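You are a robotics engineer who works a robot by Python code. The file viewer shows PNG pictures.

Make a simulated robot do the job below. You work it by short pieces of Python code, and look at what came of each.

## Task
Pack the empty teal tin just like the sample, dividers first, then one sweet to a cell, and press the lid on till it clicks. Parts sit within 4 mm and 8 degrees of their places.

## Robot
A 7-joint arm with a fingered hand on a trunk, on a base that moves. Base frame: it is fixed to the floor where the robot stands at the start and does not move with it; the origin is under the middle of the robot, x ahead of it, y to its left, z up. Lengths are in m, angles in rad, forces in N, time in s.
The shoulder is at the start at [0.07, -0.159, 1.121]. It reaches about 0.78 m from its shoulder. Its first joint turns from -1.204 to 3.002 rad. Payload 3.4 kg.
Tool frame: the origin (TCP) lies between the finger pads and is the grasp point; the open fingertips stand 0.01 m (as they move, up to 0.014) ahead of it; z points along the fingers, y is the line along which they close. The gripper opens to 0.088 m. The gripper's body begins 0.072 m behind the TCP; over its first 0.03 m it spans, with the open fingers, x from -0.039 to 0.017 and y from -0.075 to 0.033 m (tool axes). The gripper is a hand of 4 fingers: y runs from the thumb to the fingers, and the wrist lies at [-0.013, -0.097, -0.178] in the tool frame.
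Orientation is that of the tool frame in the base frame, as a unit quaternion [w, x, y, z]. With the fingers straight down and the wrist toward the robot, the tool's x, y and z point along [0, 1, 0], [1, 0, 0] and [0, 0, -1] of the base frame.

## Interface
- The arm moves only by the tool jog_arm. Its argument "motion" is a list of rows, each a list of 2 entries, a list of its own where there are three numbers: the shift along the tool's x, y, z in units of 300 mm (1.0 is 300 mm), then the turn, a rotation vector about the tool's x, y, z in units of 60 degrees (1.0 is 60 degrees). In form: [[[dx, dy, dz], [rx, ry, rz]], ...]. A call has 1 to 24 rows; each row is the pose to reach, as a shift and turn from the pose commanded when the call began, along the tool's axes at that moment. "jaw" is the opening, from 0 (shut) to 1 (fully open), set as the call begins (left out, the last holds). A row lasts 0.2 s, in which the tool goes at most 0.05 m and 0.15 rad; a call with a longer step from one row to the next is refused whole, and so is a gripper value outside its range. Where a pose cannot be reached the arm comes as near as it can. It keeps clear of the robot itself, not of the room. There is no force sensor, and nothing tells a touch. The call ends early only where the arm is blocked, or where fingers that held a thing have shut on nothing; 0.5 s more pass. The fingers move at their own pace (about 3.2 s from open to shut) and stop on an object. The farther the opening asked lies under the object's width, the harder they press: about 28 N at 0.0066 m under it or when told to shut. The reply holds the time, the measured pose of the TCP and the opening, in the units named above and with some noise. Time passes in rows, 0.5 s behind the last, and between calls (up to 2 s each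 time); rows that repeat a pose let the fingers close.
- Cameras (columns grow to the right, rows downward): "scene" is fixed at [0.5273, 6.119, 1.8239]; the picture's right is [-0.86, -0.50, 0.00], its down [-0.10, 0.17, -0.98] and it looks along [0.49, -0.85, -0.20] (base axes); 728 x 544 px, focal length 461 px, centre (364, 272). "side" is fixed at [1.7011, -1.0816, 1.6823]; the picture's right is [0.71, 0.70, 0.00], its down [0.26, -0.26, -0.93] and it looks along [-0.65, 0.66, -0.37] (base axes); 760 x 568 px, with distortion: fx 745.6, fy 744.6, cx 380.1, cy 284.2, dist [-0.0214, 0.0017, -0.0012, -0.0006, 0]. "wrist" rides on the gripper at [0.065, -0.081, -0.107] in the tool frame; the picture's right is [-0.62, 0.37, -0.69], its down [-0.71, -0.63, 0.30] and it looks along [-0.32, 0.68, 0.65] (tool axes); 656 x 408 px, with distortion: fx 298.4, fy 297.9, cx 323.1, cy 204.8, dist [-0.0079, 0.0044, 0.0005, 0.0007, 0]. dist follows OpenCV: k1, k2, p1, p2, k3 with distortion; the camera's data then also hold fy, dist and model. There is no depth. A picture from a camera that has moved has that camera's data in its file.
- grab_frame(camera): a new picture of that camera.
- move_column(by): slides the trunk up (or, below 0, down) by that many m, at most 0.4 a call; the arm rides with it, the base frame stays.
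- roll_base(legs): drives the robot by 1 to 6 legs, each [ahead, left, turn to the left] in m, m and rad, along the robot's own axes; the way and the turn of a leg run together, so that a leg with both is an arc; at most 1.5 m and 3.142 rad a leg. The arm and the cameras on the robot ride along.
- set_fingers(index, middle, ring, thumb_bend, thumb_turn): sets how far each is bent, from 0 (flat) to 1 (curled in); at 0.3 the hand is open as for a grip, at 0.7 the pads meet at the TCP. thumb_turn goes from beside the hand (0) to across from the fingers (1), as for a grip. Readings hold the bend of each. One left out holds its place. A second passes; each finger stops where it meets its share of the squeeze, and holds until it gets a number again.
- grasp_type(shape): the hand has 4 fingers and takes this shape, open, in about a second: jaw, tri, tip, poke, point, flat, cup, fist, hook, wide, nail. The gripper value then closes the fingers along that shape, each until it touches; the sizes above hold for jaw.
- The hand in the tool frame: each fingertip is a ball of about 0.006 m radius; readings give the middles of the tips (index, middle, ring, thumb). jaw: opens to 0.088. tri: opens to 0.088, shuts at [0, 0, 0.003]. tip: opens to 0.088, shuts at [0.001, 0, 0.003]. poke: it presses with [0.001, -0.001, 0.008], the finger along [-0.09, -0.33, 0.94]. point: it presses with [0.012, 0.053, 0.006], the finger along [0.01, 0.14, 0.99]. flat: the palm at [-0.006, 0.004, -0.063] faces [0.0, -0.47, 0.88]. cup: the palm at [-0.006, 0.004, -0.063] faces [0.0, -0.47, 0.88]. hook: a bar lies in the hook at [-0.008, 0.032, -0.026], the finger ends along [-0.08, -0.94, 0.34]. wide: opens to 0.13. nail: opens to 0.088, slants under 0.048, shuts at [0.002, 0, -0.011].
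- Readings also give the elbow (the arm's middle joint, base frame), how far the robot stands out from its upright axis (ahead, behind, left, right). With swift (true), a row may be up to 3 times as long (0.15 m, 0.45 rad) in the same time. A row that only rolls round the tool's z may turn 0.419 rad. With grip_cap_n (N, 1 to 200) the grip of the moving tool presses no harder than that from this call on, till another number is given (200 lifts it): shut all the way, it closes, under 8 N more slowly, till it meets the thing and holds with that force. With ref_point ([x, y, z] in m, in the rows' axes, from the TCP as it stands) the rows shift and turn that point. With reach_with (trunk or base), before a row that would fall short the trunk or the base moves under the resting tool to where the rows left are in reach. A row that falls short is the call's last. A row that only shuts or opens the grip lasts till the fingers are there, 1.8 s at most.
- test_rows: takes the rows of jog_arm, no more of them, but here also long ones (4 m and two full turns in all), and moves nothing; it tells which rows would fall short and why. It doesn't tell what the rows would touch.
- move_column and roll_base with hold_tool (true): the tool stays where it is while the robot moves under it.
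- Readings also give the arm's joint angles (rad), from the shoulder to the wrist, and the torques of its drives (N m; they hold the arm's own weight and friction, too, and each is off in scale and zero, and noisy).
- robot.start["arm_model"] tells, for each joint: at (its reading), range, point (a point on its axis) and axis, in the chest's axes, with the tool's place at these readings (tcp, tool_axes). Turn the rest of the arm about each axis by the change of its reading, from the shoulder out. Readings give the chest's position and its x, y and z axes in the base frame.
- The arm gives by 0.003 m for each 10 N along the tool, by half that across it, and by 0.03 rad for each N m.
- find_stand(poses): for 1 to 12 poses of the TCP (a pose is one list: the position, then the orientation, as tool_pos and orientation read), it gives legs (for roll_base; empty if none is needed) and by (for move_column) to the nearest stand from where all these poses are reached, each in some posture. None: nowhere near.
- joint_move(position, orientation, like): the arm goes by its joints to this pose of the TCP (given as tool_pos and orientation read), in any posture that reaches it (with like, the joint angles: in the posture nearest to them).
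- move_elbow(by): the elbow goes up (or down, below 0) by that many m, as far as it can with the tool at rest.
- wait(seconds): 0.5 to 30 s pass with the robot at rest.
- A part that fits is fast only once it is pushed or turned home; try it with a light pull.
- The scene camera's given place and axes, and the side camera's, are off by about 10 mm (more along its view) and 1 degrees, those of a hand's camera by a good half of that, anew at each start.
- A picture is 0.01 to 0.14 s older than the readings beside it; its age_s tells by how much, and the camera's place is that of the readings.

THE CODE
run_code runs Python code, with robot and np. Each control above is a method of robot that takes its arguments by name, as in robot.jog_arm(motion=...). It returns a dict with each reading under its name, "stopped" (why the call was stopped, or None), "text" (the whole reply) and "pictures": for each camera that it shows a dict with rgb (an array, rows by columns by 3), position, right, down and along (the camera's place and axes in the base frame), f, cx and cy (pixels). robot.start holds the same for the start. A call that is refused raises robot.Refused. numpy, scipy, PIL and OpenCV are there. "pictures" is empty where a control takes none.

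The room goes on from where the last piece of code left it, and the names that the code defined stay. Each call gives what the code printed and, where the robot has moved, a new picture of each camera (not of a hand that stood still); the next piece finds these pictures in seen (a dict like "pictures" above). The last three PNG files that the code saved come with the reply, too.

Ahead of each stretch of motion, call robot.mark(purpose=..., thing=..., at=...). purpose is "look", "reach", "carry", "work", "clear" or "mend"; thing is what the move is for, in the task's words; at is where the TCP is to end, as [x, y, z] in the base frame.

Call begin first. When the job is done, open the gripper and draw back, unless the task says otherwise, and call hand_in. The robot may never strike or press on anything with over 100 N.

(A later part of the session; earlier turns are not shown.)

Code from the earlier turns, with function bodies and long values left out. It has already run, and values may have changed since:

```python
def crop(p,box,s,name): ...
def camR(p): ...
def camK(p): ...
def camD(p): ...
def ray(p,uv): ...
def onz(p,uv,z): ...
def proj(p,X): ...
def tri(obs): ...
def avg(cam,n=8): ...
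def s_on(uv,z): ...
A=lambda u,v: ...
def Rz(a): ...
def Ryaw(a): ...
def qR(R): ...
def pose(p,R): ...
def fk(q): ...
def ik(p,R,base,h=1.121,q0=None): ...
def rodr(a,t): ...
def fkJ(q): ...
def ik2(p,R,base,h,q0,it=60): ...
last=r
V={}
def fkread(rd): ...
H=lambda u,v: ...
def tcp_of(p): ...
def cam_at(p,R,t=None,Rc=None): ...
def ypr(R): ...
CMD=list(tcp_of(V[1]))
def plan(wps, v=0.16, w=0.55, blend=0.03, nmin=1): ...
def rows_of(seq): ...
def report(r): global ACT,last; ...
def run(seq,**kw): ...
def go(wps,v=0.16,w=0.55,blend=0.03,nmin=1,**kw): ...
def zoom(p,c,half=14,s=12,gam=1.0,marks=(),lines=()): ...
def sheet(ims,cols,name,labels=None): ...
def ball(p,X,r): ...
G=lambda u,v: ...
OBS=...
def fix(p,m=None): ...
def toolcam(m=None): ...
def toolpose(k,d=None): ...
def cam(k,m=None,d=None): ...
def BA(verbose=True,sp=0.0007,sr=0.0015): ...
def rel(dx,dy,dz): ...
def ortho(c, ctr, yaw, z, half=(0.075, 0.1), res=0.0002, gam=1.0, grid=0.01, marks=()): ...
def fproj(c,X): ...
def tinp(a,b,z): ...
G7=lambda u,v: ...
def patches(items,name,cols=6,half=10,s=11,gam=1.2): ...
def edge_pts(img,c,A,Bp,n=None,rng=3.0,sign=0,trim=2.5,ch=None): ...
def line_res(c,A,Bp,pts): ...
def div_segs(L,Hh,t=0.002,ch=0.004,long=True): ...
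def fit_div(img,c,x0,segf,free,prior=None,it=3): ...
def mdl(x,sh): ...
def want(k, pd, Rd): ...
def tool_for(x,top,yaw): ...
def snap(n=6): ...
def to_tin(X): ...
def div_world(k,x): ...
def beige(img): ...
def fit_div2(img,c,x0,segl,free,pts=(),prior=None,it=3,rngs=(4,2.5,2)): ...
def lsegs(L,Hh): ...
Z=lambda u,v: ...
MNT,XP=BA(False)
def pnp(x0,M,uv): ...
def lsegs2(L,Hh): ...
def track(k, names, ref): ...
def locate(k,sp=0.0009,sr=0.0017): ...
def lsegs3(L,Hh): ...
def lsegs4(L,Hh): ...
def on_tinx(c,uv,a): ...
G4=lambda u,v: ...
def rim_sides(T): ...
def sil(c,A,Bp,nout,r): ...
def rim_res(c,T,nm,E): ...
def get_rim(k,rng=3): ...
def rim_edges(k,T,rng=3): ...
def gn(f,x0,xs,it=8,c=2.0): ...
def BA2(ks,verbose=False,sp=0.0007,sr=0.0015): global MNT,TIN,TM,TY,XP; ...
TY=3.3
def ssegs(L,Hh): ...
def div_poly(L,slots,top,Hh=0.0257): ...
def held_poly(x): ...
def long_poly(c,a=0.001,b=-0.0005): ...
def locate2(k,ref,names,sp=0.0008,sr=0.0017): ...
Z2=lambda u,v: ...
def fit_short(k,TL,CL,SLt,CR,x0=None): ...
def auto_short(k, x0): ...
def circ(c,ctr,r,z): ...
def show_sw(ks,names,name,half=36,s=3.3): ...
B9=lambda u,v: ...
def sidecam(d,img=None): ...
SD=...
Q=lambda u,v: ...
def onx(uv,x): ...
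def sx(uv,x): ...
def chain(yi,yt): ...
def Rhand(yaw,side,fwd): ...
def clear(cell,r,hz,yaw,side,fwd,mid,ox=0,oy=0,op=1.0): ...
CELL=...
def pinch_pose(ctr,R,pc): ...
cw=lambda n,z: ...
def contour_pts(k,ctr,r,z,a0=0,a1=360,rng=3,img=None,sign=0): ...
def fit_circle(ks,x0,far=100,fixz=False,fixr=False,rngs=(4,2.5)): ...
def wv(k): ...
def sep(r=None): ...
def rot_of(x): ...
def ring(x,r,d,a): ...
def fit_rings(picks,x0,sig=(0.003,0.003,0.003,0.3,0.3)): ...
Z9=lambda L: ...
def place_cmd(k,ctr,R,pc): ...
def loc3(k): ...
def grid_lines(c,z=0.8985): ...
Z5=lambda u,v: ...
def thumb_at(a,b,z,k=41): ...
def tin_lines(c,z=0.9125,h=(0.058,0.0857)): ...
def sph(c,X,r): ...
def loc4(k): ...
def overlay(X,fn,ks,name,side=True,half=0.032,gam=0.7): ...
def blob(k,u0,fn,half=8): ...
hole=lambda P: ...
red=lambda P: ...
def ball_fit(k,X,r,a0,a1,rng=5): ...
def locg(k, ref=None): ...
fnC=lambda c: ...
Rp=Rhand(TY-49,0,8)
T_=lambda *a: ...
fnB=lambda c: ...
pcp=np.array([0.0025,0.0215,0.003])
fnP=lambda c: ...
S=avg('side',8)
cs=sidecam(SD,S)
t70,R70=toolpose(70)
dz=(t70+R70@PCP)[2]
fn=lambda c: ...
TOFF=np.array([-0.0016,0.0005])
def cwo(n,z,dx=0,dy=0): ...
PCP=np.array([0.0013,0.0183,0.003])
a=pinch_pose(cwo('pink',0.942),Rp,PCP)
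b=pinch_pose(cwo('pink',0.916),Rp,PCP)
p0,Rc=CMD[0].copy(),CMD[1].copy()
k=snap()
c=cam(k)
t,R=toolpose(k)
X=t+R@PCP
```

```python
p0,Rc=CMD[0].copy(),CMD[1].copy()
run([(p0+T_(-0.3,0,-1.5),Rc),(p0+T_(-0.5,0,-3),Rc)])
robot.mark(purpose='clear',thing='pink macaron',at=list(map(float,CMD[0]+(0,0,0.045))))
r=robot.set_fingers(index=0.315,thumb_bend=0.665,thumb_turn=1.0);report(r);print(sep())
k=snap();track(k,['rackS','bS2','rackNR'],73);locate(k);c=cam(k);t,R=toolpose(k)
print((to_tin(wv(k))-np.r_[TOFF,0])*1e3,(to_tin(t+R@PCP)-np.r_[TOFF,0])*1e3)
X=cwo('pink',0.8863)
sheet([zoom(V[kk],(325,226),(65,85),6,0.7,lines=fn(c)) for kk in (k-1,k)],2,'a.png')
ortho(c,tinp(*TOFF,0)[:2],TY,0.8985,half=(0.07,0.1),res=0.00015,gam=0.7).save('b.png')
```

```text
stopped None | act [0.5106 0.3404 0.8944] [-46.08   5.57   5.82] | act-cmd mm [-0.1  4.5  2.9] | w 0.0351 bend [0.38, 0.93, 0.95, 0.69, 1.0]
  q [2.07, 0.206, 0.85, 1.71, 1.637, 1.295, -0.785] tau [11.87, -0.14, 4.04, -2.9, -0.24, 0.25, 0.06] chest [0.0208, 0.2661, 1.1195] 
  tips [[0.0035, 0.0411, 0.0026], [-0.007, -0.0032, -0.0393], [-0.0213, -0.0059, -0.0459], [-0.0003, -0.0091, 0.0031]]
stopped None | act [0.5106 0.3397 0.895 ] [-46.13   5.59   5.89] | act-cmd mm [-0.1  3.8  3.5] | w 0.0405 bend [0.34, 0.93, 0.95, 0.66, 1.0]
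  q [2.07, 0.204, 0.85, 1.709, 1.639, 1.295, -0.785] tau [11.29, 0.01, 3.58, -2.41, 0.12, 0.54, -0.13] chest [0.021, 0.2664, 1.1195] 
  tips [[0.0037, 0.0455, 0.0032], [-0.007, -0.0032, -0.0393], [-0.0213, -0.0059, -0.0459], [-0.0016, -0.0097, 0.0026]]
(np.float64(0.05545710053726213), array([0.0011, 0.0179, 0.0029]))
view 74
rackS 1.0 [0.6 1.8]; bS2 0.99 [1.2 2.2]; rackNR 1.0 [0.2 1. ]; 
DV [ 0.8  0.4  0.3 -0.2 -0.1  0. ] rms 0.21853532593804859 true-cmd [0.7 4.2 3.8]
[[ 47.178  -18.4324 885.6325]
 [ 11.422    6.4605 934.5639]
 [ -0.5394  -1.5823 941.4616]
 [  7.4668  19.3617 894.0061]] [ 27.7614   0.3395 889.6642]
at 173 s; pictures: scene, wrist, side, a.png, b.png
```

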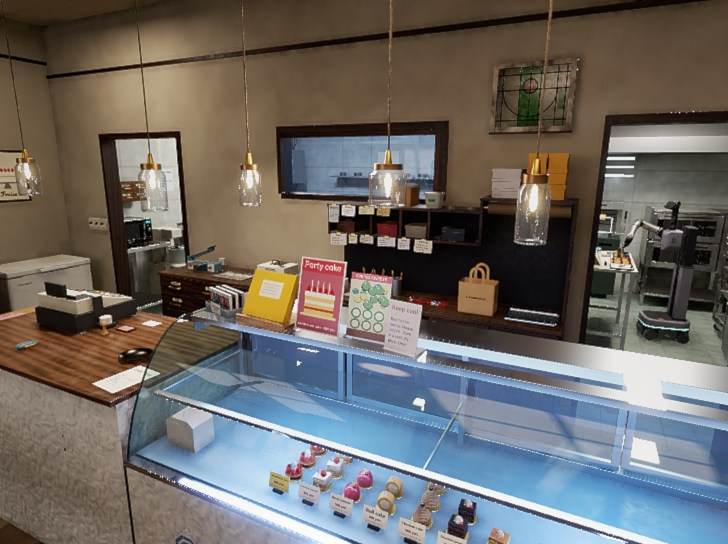

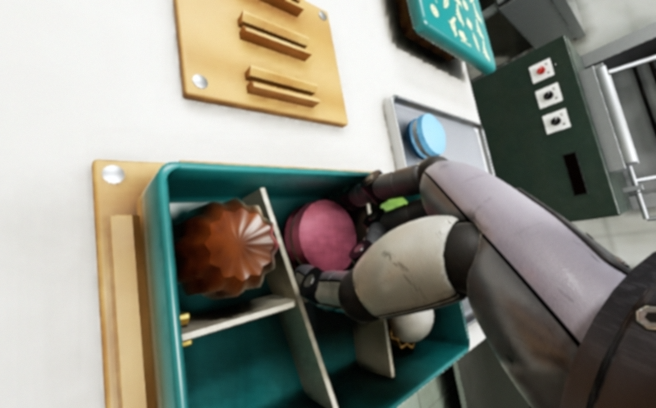

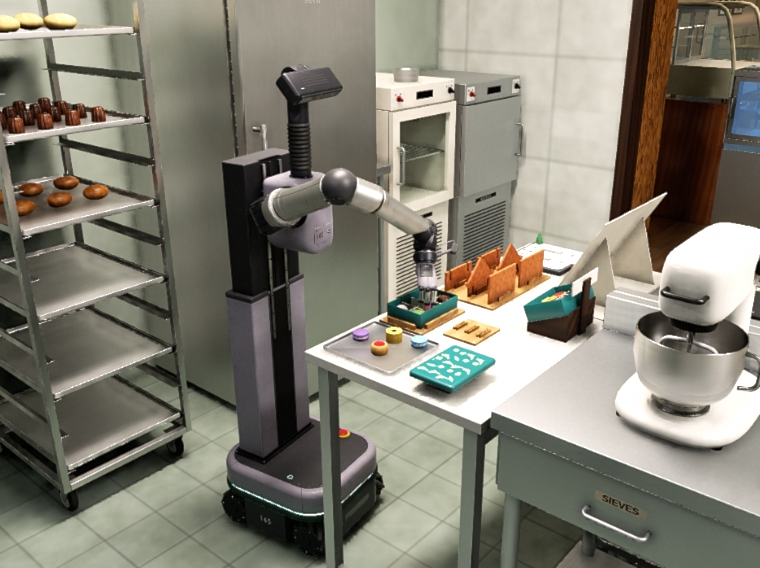

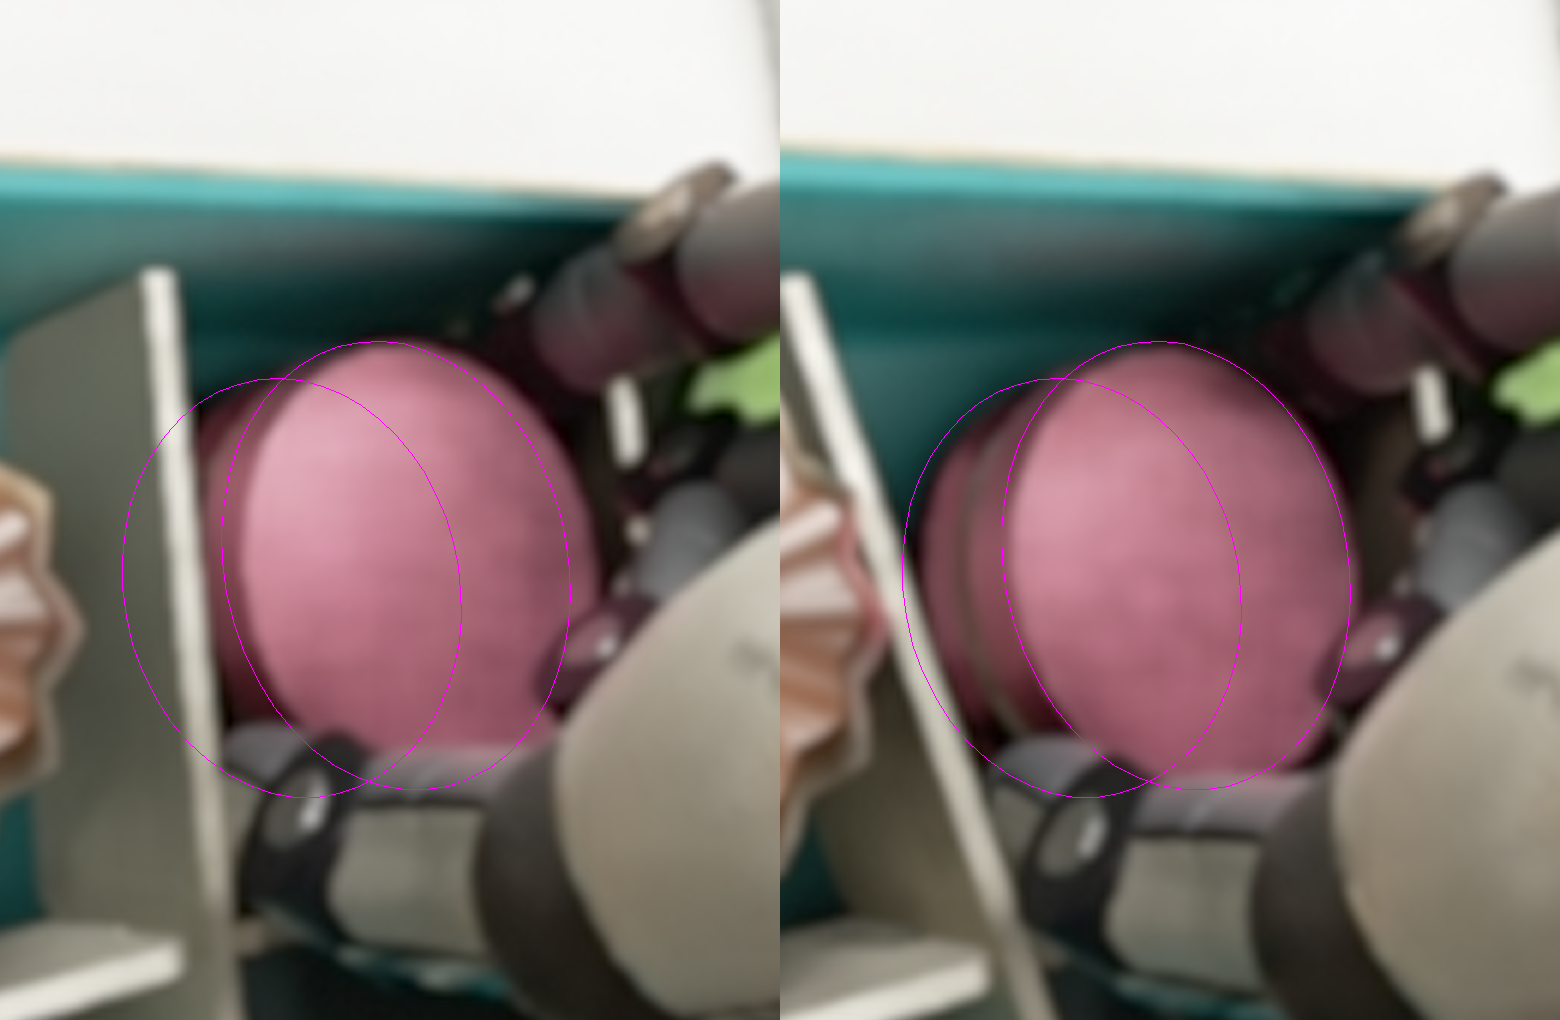

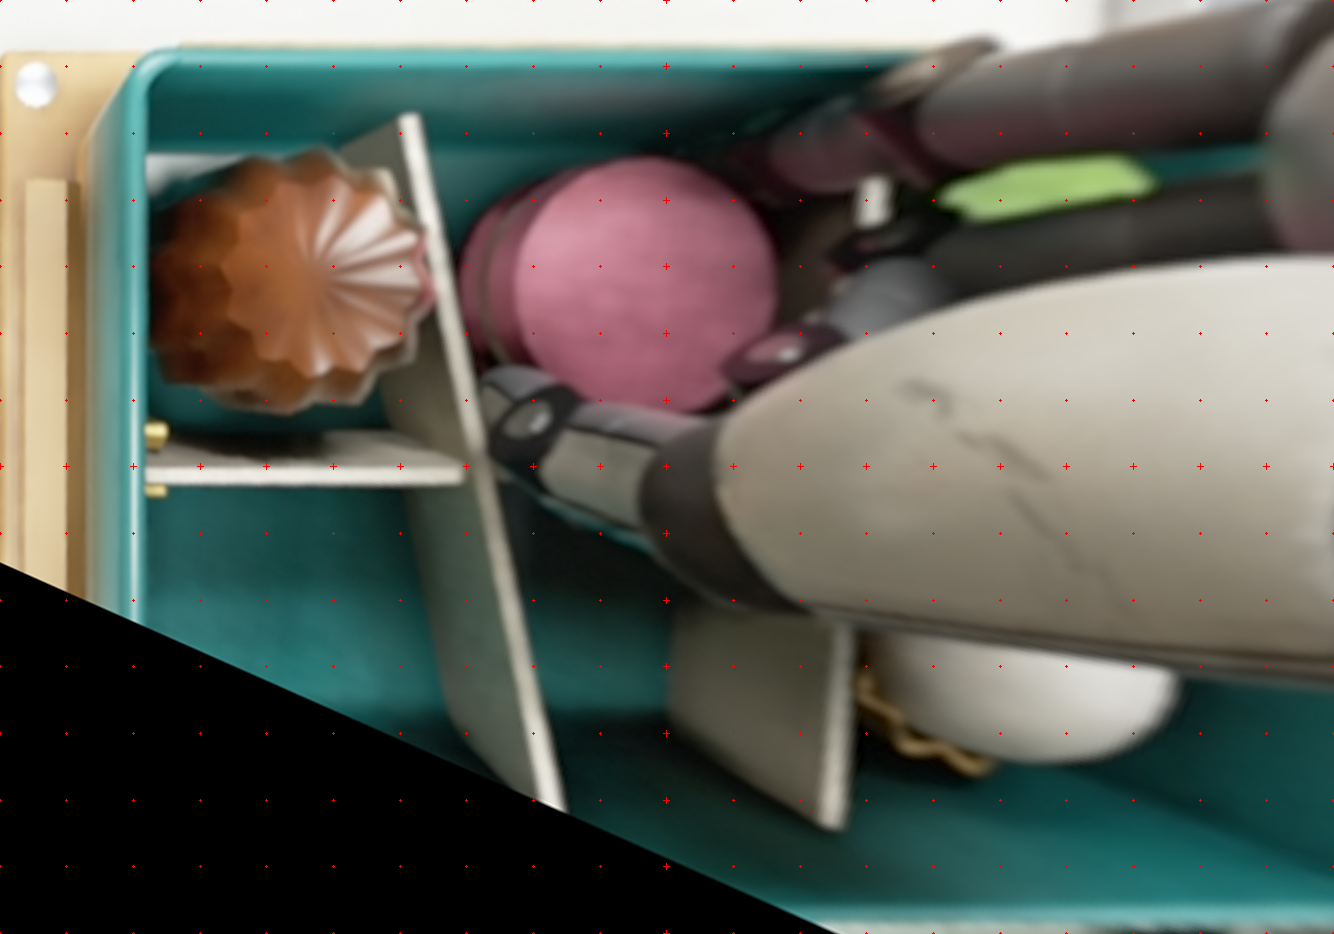

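```python
p0,Rc=CMD[0].copy(),CMD[1].copy()
run([(p0+T_(0.2,-0.7,1.5),Rc),(p0+T_(0.4,-1.4,4),Rc),(p0+T_(0.4,-2,9),Rc),(p0+T_(0,-2,17),Rc),(p0+T_(-1,-2,27),Rc),(p0+T_(-3,-2,37),Rc),(p0+T_(-8,0,42),Rc)])
k=snap();track(k,['rackS','bS2','rackNR'],72);locate(k);c=cam(k)
ortho(c,tinp(*TOFF,0)[:2],TY,0.8985,half=(0.07,0.1),res=0.00015,gam=0.7).save('a.png')
x,e=fit_circle([k],np.r_[cwo('pink',0.8938),0.0203],far=180,fixz=True);print((to_tin(x[:3])-np.r_[TOFF,0])*1e3,x[3],e)
ix=np.array(last['fingertips'][0]);Rt=toolpose(k)[1]
def index_at(a,b,z,k=k): return place_cmd(k,tinp(a/1e3+TOFF[0],b/1e3+TOFF[1],z),Rt,ix)
w1=index_at(-40,6,0.926);w2=index_at(-40,6,0.892);w3=index_at(-40,19.8,0.892)
robot.mark(purpose='mend',thing='short divider',at=list(map(float,w3[0])))
seq=plan([w1,w2],v=0.09,blend=0.008)
sv=[CMD[0].copy(),CMD[1].copy()]
CMD[0],CMD[1]=w2
seq+=plan([w3],v=0.018,blend=0.002)
CMD[0],CMD[1]=sv
tt=robot.test_rows(motion=rows_of(seq))['text'];print(tt)
if tt.startswith('every'): r=run(seq)
k=snap();c=cam(k)
print((to_tin(wv(k))-np.r_[TOFF,0])*1e3)
ortho(c,tinp(*TOFF,0)[:2],TY,0.8985,half=(0.07,0.1),res=0.00015,gam=0.7).save('b.png')
```

```text
stopped None | act [0.5025 0.338  0.9342] [-46.04   5.68   5.85] | act-cmd mm [-0.3  2.5  0.8] | w 0.0418 bend [0.33, 0.93, 0.95, 0.67, 1.0]
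  q [2.155, 0.241, 0.894, 1.751, 1.698, 1.354, -0.822] tau [12.33, 0.51, 4.24, -3.07, -0.15, 0.37, 0.05] chest [0.0206, 0.2661, 1.1195] 
  tips [[0.0047, 0.0457, 0.0024], [-0.007, -0.0032, -0.0393], [-0.0213, -0.0059, -0.0459], [0.0006, -0.011, 0.0027]]
view 75
rackS 0.99 [0.2 3.2]; bS2 0.97 [0.6 3.4]; rackNR 1.0 [-0.4  2.2]; 
DV [ 1.4  0.4  1.2 -0.2 -0.6  0.1] rms 0.24200601457365628 true-cmd [1.2 2.8 2. ]
[ 27.1779  -1.4327 893.8   ] 0.020233521676360628 0.16
every row is in reach
fingertips at the last pose, as now bent (base frame): [[0.455, 0.343, 0.89], [0.417, 0.365, 0.938], [0.406, 0.357, 0.946], [0.413, 0.38, 0.898]]
stopped None | act [0.419  0.3714 0.9009] [-46.01   5.61   5.91] | act-cmd mm [-1.   1.5  2.1] | w 0.0429 bend [0.32, 0.93, 0.95, 0.67, 1.0]
  q [2.136, 0.096, 0.946, 1.918, 1.714, 1.344, -0.518] tau [10.42, 0.78, 3.91, -3.0, -0.18, 0.32, 0.06] chest [0.0206, 0.2662, 1.1195] 
  tips [[0.0054, 0.0462, 0.0031], [-0.007, -0.0032, -0.0393], [-0.0213, -0.0059, -0.0459], [0.0006, -0.011, 0.0027]]
view 76
[[-41.4856  18.7342 891.3161]
 [-79.033   42.9493 940.262 ]
 [-90.9783  34.8795 947.156 ]
 [-82.2083  58.2908 899.8001]]
at 179 s; pictures: scene, wrist, side, a.png, b.png
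```

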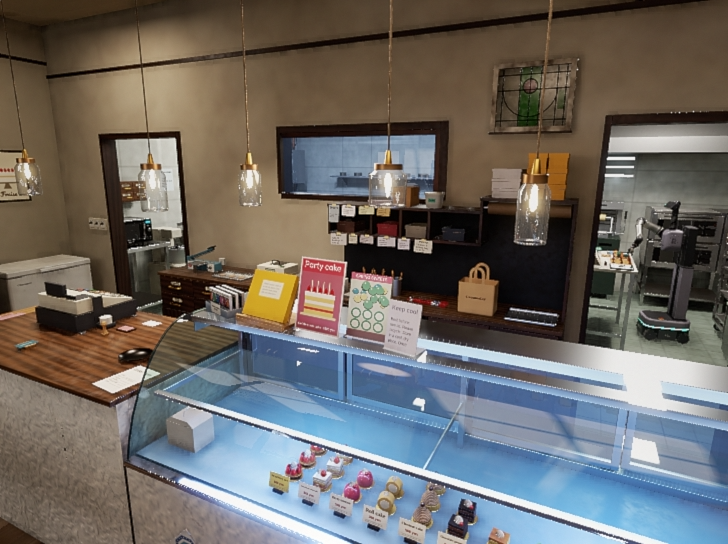

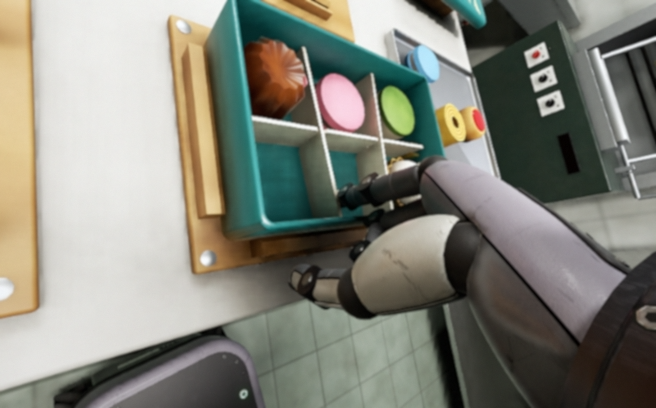

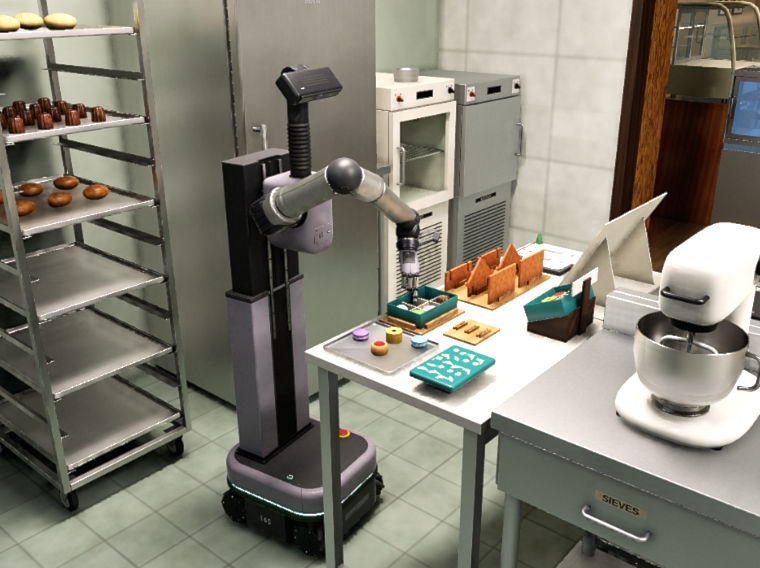

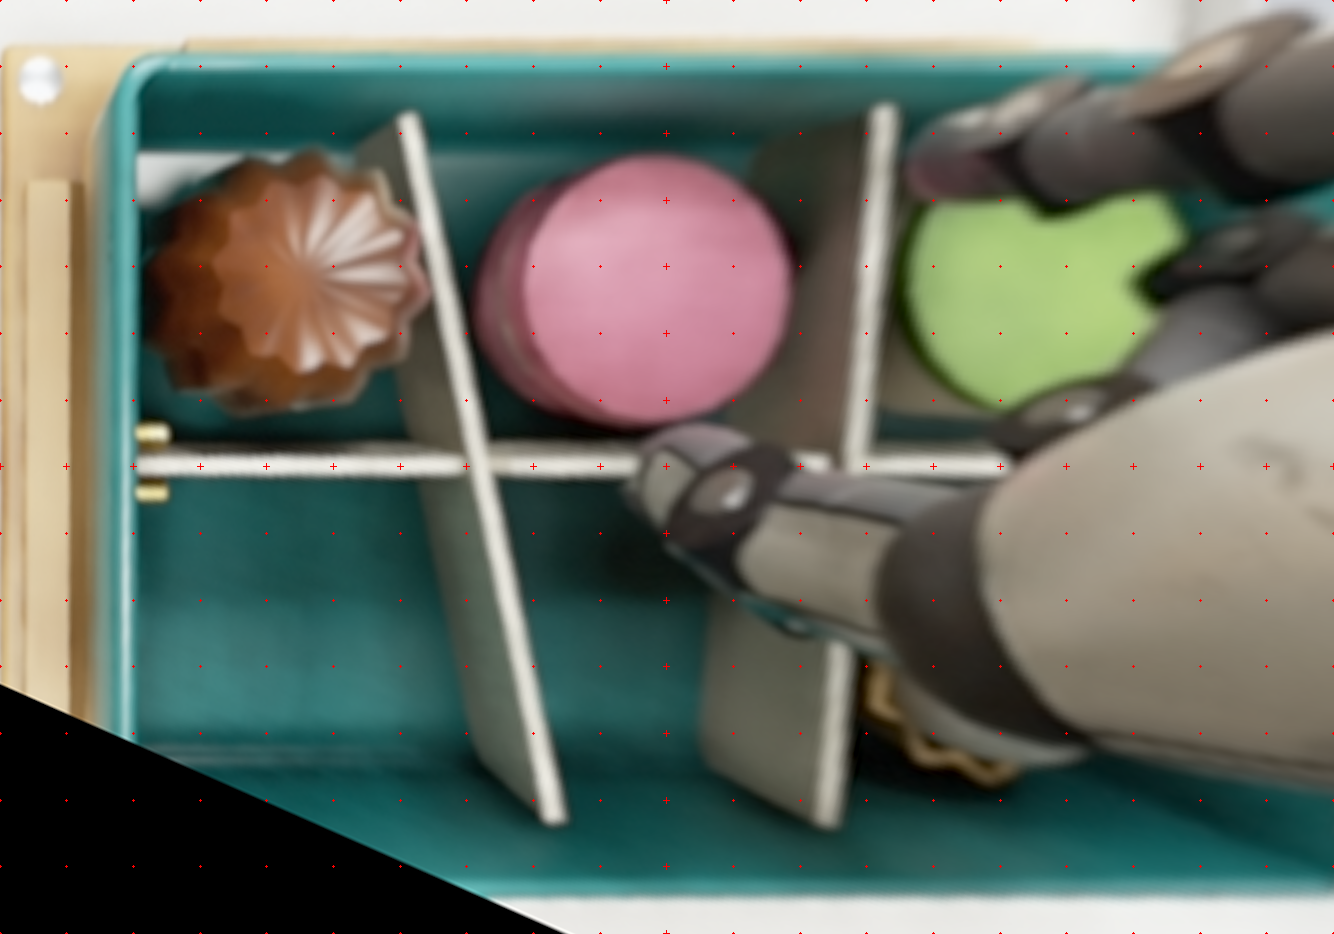

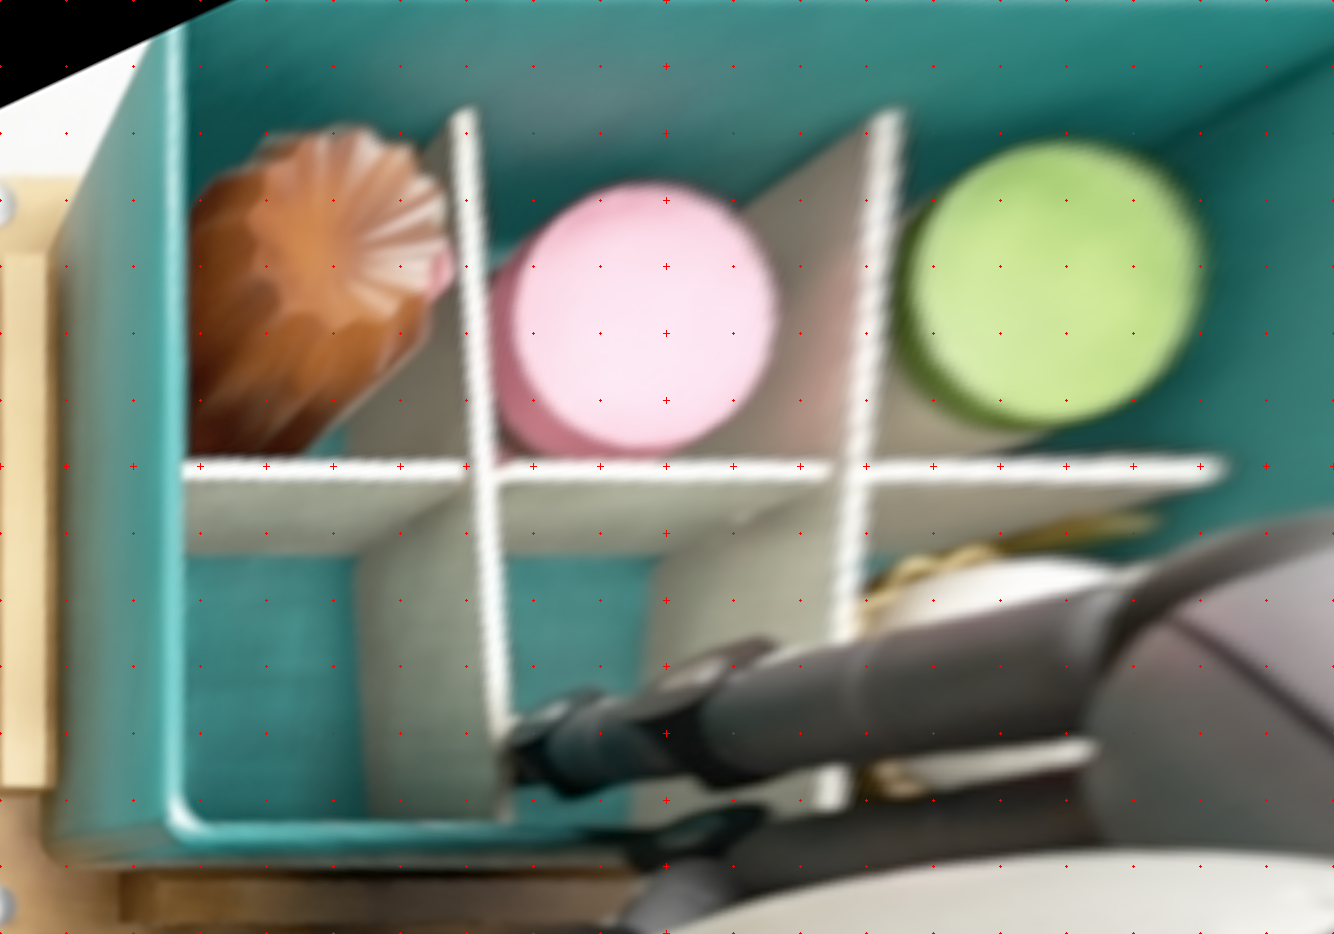

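```python
p0,Rc=CMD[0].copy(),CMD[1].copy()
run([(p0+T_(0,1.3,0),Rc),(p0+T_(0,2.5,0),Rc),(p0+T_(0,3.5,0),Rc)])
k=snap(4);ortho(cam(k),tinp(*TOFF,0)[:2],TY,0.8985,half=(0.07,0.1),res=0.00015,gam=0.7).save('b.png')
for kk in (66,67,71,51):
    OBS['jam'][kk]=blob(kk,proj(cam(kk),XP['jam']),red,40)
    if kk!=51: OBS['baum'][kk]=blob(kk,proj(cam(kk),XP['baum']),lambda P:P[...,1]<120,45)
    print(kk,OBS['jam'][kk]-proj(cam(kk),XP['jam']),OBS['baum'].get(kk,0)-proj(cam(kk),XP['baum']))
J=XP['jam'].copy()
fnJ=lambda c:[circ(c,J,0.0155,0.889),circ(c,J,0.0205,0.880),circ(c,J,0.0205,0.872),circ(c,J,0.016,0.865)]
S=avg('side',6);cs=sidecam(SD,S)
overlay(J-(0,0,0.012),fnJ,[1,43,46,51,53,66,67],'a.png',gam=1.0)
```

```text
stopped None | act [0.4191 0.375  0.9013] [-46.08   5.64   5.78] | act-cmd mm [-0.7  1.6  2.5] | w 0.0429 bend [0.32, 0.93, 0.95, 0.67, 1.0]
  q [2.131, 0.086, 0.949, 1.906, 1.717, 1.346, -0.518] tau [10.29, 0.86, 4.08, -3.07, -0.11, 0.38, 0.04] chest [0.0205, 0.2663, 1.1195] 
  tips [[0.0054, 0.0462, 0.0031], [-0.007, -0.0032, -0.0393], [-0.0213, -0.0059, -0.0459], [0.0006, -0.011, 0.0027]]
view 77
66 [-0.2313 -0.0061] [-0.2957  0.1241]
67 [ 1.1228 -0.6828] [ 1.0797 -1.0005]
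71 [1.9486 1.1327] [2.6768 1.2741]
51 [-1.5887  1.1579] [-282.7614 -479.0018]
at 180 s; pictures: scene, wrist, side, b.png, a.png
```

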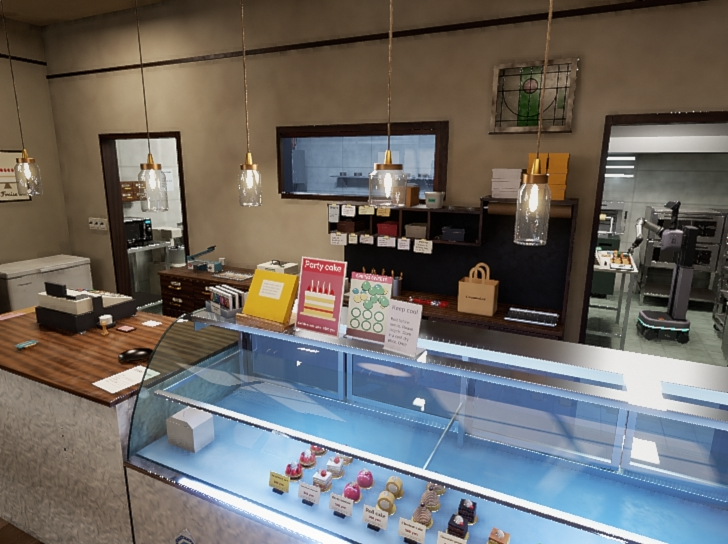

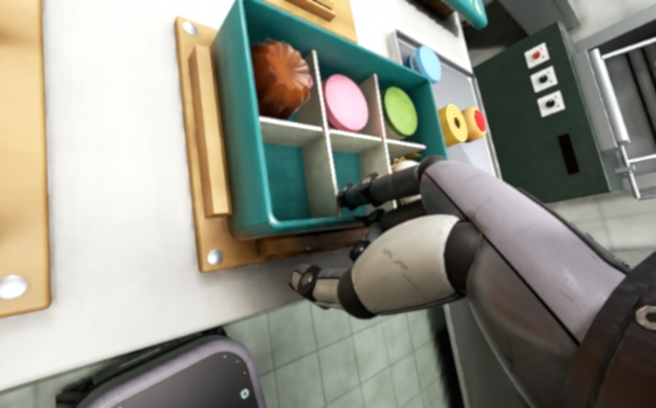

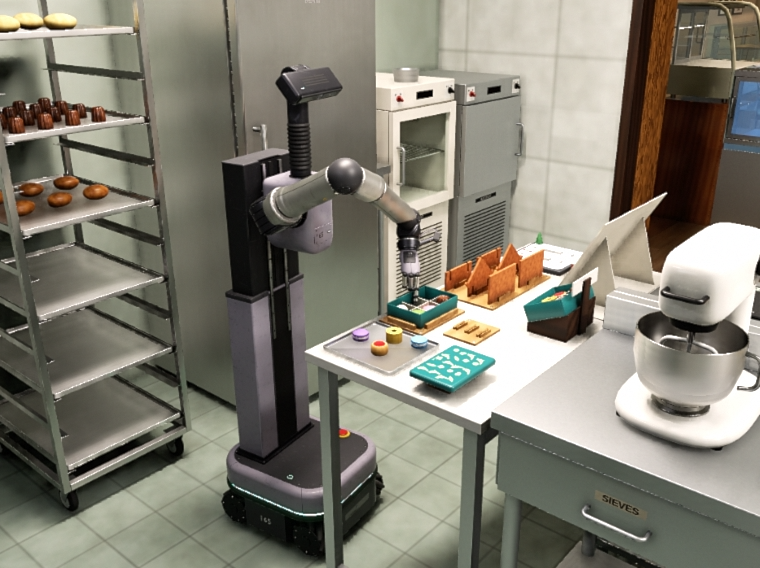

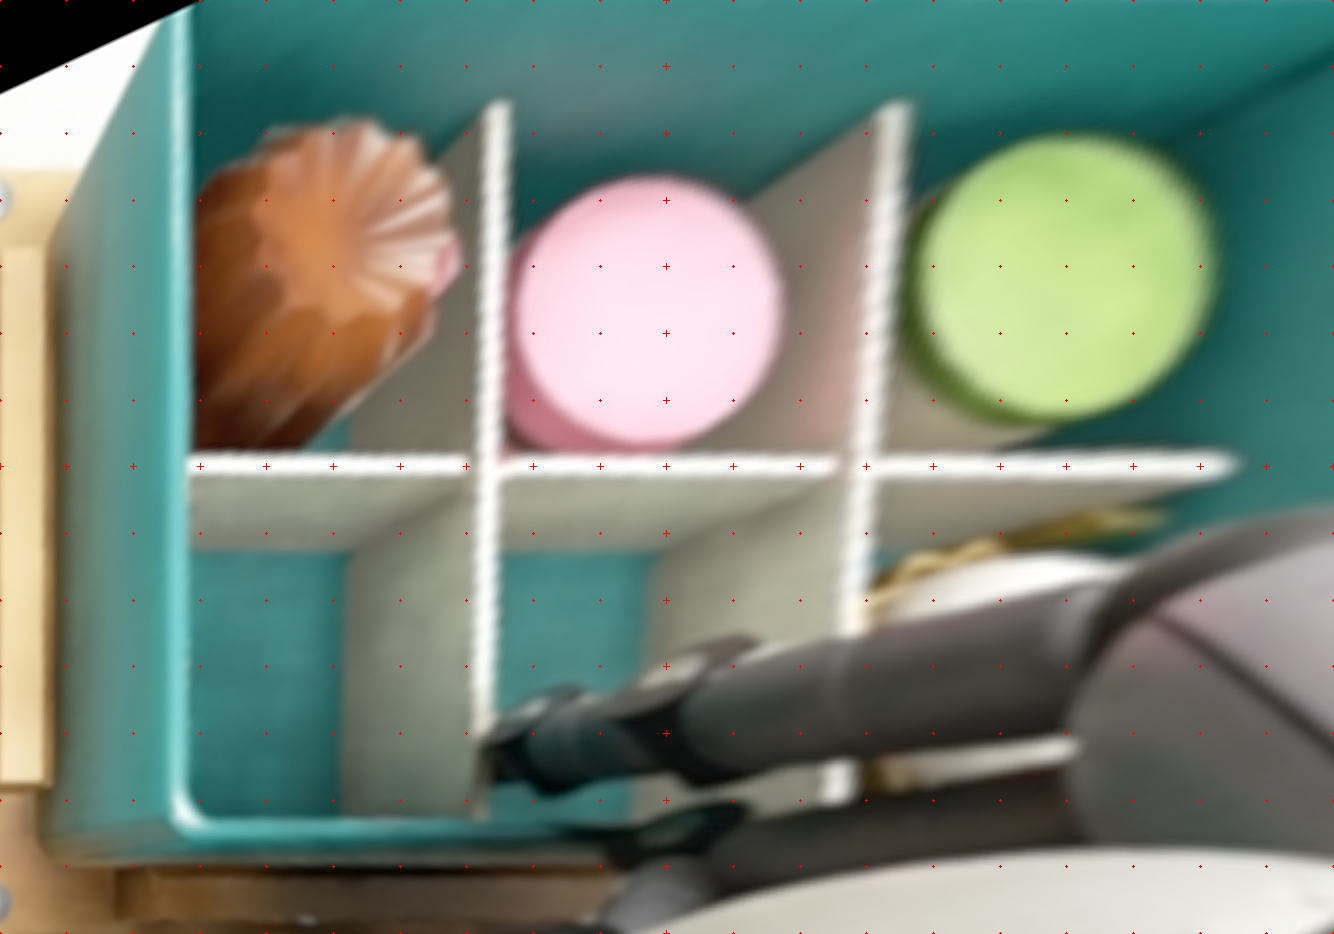

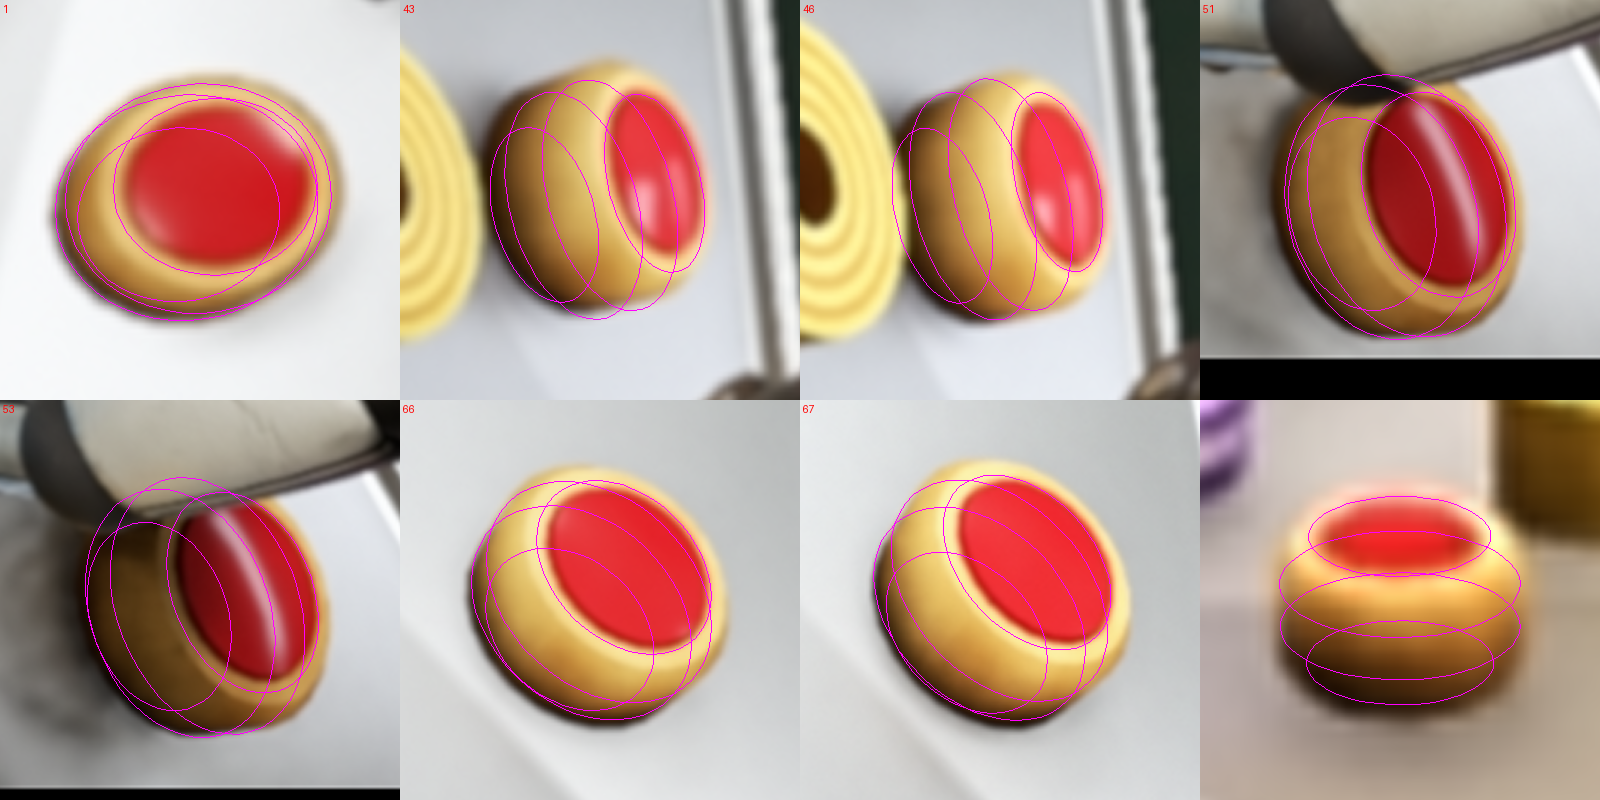

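```python
print([j['range'] for j in robot.start['arm_model']['joints']] if isinstance(robot.start['arm_model'],dict) and 'joints' in robot.start['arm_model'] else robot.start['arm_model'])
def turnpath(pa,pb,ya,yb,n,side=(0,0),fwd=(8,8)):
    return [(pa+(pb-pa)*f,Rhand(ya+(yb-ya)*f,side[0]+(side[1]-side[0])*f,fwd[0]+(fwd[1]-fwd[0])*f)) for f in np.linspace(0,1,n+1)[1:]]
up=CMD[0]+(0,0,0.045);YB=TY-49-178
Rb=Rhand(YB,0,8)
pj=pinch_pose(np.r_[J[:2],0.925],Rb,PCP);pb_=pinch_pose(np.r_[XP['baum'][:2],0.93],Rb,PCP)
cj=pinch_pose(cwo('jam',0.94),Rb,PCP);cb=pinch_pose(cwo('baum',0.94),Rb,PCP)
dn=lambda w,d:(w[0]-(0,0,d),w[1])
seq=[(up,CMD[1])]+turnpath(up,pj[0],TY-49,YB,8)+[dn(pj,0.046),pj,cj,dn(cj,0.05),cj,pb_,dn(pb_,0.047),pb_,cb,dn(cb,0.05)]
print(robot.test_rows(motion=rows_of(seq))['text'])
seq=[(up,CMD[1])]+turnpath(up,cj[0],TY-49,YB,8)+[dn(cj,0.05),cj,cb,dn(cb,0.05)]
print(robot.test_rows(motion=rows_of(seq))['text'])
print(last['text'])
```

```text
{'at': [2.53719, 1.41756, 1.07495, 1.7942, 1.57813, 1.38614, -2.77804], 'range': [[-1.15192, 2.96706], [-0.40143, 2.56563], [-2.56563, 2.56563], [0.03491, 2.51327], [-2.86234, 2.86234], [-2.00713, 2.00713], [-3.00197, 3.00197]], 'point': [[0.0698, -0.0902, 0.0005], [0.0698, -0.1568, 0.0006], [0.077, -0.2397, 0.0113], [0.1193, -0.4293, 0.0489], [0.2063, -0.4232, 0.0932], [0.3741, -0.3535, 0.1738], [0.4072, -0.3536, 0.1299]], 'axis': [[0.0, -1.0, 0.0018], [0.8229, -0.001, -0.5681], [0.0867, -0.9881, 0.1273], [-0.4567, 0.0742, 0.8865], [0.8442, 0.3506, 0.4055], [-0.2841, 0.9341, -0.2162], [0.6019, -0.0018, -0.7986]], 'slides': [False, False, False, False, False, False, False], 'tcp': [0.471, -0.3413, -0.004], 'tool_axes': [[-0.0001, 1.0, -0.0023], [1.0, 0.0001, 0.0001], [0.0001, -0.0023, -1.0]]}
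every row is in reach
fingertips at the last pose, as now bent (base frame): [[0.447, 0.342, 0.884], [0.486, 0.32, 0.933], [0.497, 0.329, 0.94], [0.491, 0.305, 0.892]]
every row is in reach
fingertips at the last pose, as now bent (base frame): [[0.447, 0.342, 0.884], [0.486, 0.32, 0.933], [0.497, 0.329, 0.94], [0.491, 0.305, 0.892]]
t: 179.6
tool_pos: [0.4196, 0.375, 0.8991]
orientation: [-0.066, 0.924, 0.375, -0.026]
gripper_width: 0.0429
shape: fingers
bend: [0.32, 0.93, 0.95, 0.67, 1.0]
fingertips: [[0.0054, 0.0462, 0.0031], [-0.007, -0.0032, -0.0393], [-0.0213, -0.0059, -0.0459], [0.0006, -0.011, 0.0027]]
joint angles: [2.131, 0.086, 0.949, 1.906, 1.717, 1.346, -0.518]
joint torques: [10.29, 0.86, 4.08, -3.07, -0.11, 0.38, 0.04]
elbow: [0.3613, 0.1773, 1.2577]
joints allow a turn about the tool's z of: [4.538, -5.236]
trunk travel left (down, up): [-0.743, 0.097]
robot x, y, heading: [0.0243, 0.2709, 0.205]
stands out: [0.451, 0.247, 0.252, 0.263]
chest position: [0.0205, 0.2663, 1.1195]
chest axes: [[0.9789, 0.2045, -0.0007], [-0.2045, 0.9789, 0.0005], [0.0007, -0.0003, 1.0]]
at 180 s; pictures: scene, wrist, side
```

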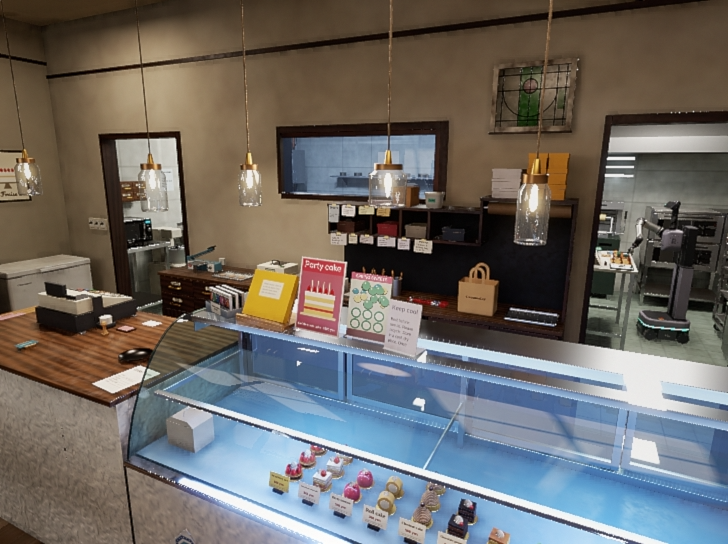

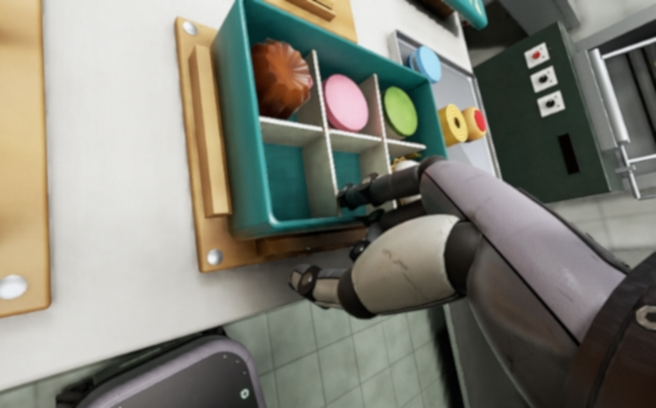

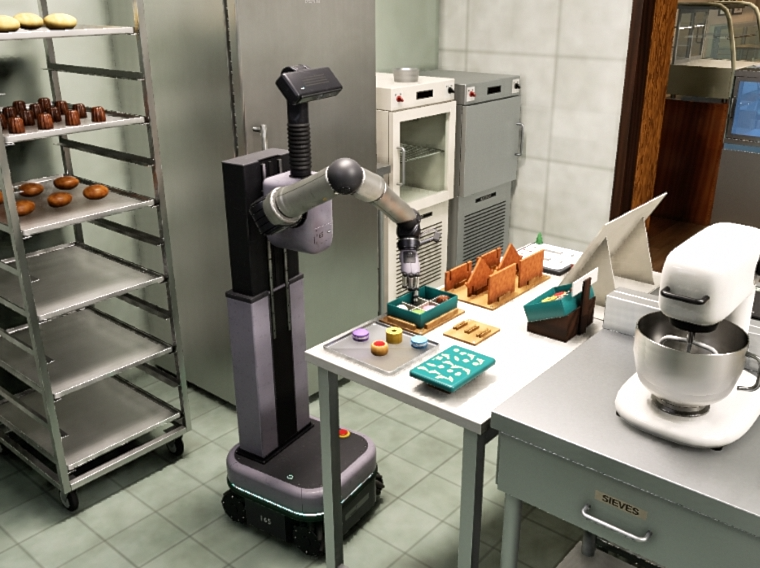

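```python
q=np.array(last['joint angles']);base=(0.0205,0.2663,0.206)
seq=[(up,CMD[1])]+turnpath(up,pj[0],TY-49,YB,8)+[dn(pj,0.046),pj,cj,dn(cj,0.05),cj,pb_,dn(pb_,0.047),pb_,cb,dn(cb,0.05)]
for p,R in seq:
    q,e,el,m=ik2(p,R,base,1.1195,q,it=25);print(q.round(2),round(e,4),el.round(3),(p+R@np.array([-0.013,-0.097,-0.178])).round(3),(p+R@np.array([0.065,-0.081,-0.107])).round(3),round(m,2))
```

```text
[ 2.2   0.16  1.03  1.92  1.77  1.44 -0.59] 0.0 [0.355 0.157 1.272] [0.361 0.415 1.134] [0.421 0.466 1.061] 0.56
[ 2.2   0.2   0.95  1.85  1.91  1.49 -0.39] 0.0 [0.358 0.142 1.271] [0.401 0.397 1.132] [0.475 0.421 1.059] 0.52
[ 2.2   0.26  0.86  1.77  2.04  1.52 -0.21] 0.0 [0.36  0.125 1.268] [0.447 0.37  1.13 ] [0.525 0.363 1.057] 0.49
[ 2.19  0.33  0.78  1.67  2.17  1.55 -0.04] 0.0 [0.364 0.105 1.26 ] [0.495 0.332 1.128] [0.565 0.296 1.055] 0.46
[2.15 0.42 0.73 1.56 2.26 1.59 0.14] 0.0 [0.367 0.079 1.247] [0.54  0.283 1.126] [0.592 0.224 1.053] 0.42
[2.1  0.53 0.73 1.43 2.33 1.62 0.34] 0.0 [0.369 0.051 1.229] [0.58  0.226 1.124] [0.605 0.152 1.051] 0.38
[2.03 0.65 0.77 1.3  2.37 1.65 0.56] 0.0 [0.367 0.022 1.207] [0.61  0.162 1.122] [0.605 0.084 1.05 ] 0.35
[1.95 0.76 0.87 1.16 2.37 1.66 0.79] 0.0 [ 0.361 -0.003  1.184] [0.63  0.097 1.12 ] [0.596 0.027 1.048] 0.35
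[1.86 0.85 1.   1.02 2.36 1.64 1.02] 0.0 [ 0.355 -0.023  1.164] [0.639 0.034 1.118] [ 0.581 -0.019  1.046] 0.37
[1.72 0.86 1.09 1.   2.3  1.58 1.  ] 0.0 [ 0.358 -0.022  1.138] [0.639 0.034 1.072] [ 0.581 -0.019  1.   ] 0.42
[1.81 0.87 1.1  1.02 2.3  1.67 1.05] 0.0 [ 0.354 -0.026  1.156] [0.639 0.034 1.118] [ 0.581 -0.019  1.046] 0.34
[1.78 0.49 1.32 1.46 2.27 1.29 1.8 ] 0.0 [0.393 0.075 1.166] [0.54  0.327 1.133] [0.482 0.275 1.061] 0.59
[1.65 0.49 1.34 1.45 2.16 1.25 1.79] 0.0 [0.397 0.075 1.134] [0.54  0.327 1.083] [0.482 0.275 1.011] 0.7
[1.71 0.5  1.42 1.46 2.19 1.34 1.84] 0.0 [0.395 0.072 1.151] [0.54  0.327 1.133] [0.482 0.275 1.061] 0.66
[1.74 0.87 1.31 1.24 2.21 1.61 1.31] 0.0 [ 0.357 -0.023  1.146] [0.619 0.107 1.123] [0.561 0.055 1.051] 0.4
[1.66 0.85 1.27 1.23 2.2  1.51 1.25] 0.0 [ 0.36  -0.02   1.131] [0.619 0.107 1.076] [0.561 0.055 1.004] 0.49
[1.77 0.86 1.25 1.24 2.24 1.59 1.29] 0.0 [ 0.357 -0.022  1.152] [0.619 0.107 1.123] [0.561 0.055 1.051] 0.42
[1.77 0.66 1.34 1.56 2.23 1.34 1.76] 0.0 [0.381 0.028 1.161] [0.544 0.272 1.133] [0.485 0.22  1.061] 0.63
[1.66 0.66 1.33 1.55 2.15 1.27 1.73] 0.0 [0.384 0.03  1.135] [0.544 0.272 1.083] [0.485 0.22  1.011] 0.71
at 180 s; pictures: none, as the robot has not moved
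```

```python
Rj=Rhand(-137,0,8);pcj=np.array([0.0025,0.0205,0.003])
pre=pinch_pose(np.r_[J[:2],0.906],Rj,pcj)
p0,Rc=CMD[0].copy(),CMD[1].copy()
robot.mark(purpose='reach',thing='jam cookie',at=list(map(float,pinch_pose(np.r_[J[:2],0.880],Rj,pcj)[0])))
sq=plan([(p0+T_(1,-4,4),Rc),(p0+T_(1,-4,42),Rc),(pre[0]+(0,0,0.03),Rj),pre],v=0.13,w=0.62,blend=0.008);print(len(sq))
go([(p0+T_(1,-4,4),Rc),(p0+T_(1,-4,42),Rc),(pre[0]+(0,0,0.03),Rj),pre],v=0.13,w=0.62,blend=0.008)
r=robot.set_fingers(index=0.265,thumb_bend=0.63,thumb_turn=1.0);report(r);print(sep())
k=snap();c=cam(k);t,R=toolpose(k)
print(wv(k), t+R@pcj)
S=avg('side',8);cs=sidecam(SD,S)
fnJ=lambda c:[circ(c,J,0.014,0.889),circ(c,J,0.021,0.885),circ(c,J,0.021,0.869)]
zoom(V[k],proj(c,J),(90,85),6,0.8,lines=fnJ(c)+[sph(c,wv(k)[0],0.006),sph(c,wv(k)[3],0.006)]).save('a.png')
zoom(cs,proj(cs,J+(0,0,0.02)),26,18,0.8,lines=fnJ(cs)+[sph(cs,wv(k)[0],0.006),sph(cs,wv(k)[3],0.006)]).save('c.png')
```

```text
18
stopped None | act [0.5785 0.102  0.9127] [-136.55   -5.7     5.88] | act-cmd mm [0.4 1.9 3. ] | w 0.0429 bend [0.32, 0.93, 0.95, 0.67, 1.0]
  q [2.032, 0.559, 0.627, 1.225, 2.124, 1.625, -0.204] tau [12.69, -2.08, 3.4, -3.7, -0.15, 0.32, -0.04] chest [0.021, 0.2666, 1.1206] 
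  tips [[0.0054, 0.0462, 0.0031], [-0.007, -0.0032, -0.0393], [-0.0213, -0.0059, -0.0459], [0.0006, -0.011, 0.0027]]
stopped None | act [0.5787 0.1019 0.9128] [-136.51   -5.72    5.88] | act-cmd mm [0.6 1.8 3. ] | w 0.0524 bend [0.27, 0.93, 0.95, 0.64, 1.0]
  q [2.032, 0.56, 0.627, 1.225, 2.122, 1.625, -0.204] tau [13.26, -2.43, 3.52, -3.49, -0.07, 0.4, 0.03] chest [0.0211, 0.2666, 1.1206] 
  tips [[0.0058, 0.0525, 0.0009], [-0.007, -0.0032, -0.0393], [-0.0213, -0.0059, -0.0459], [0.0006, -0.0147, 0.0028]]
(np.float64(0.06742766494548065), array([0.0032, 0.0189, 0.0019]))
view 78
[[0.5448 0.0622 0.9043]
 [0.5723 0.1052 0.9521]
 [0.5638 0.1168 0.9592]
 [0.59   0.1117 0.9121]] [0.5659 0.0865 0.9068]
at 185 s; pictures: scene, wrist, side, a.png, c.png
```

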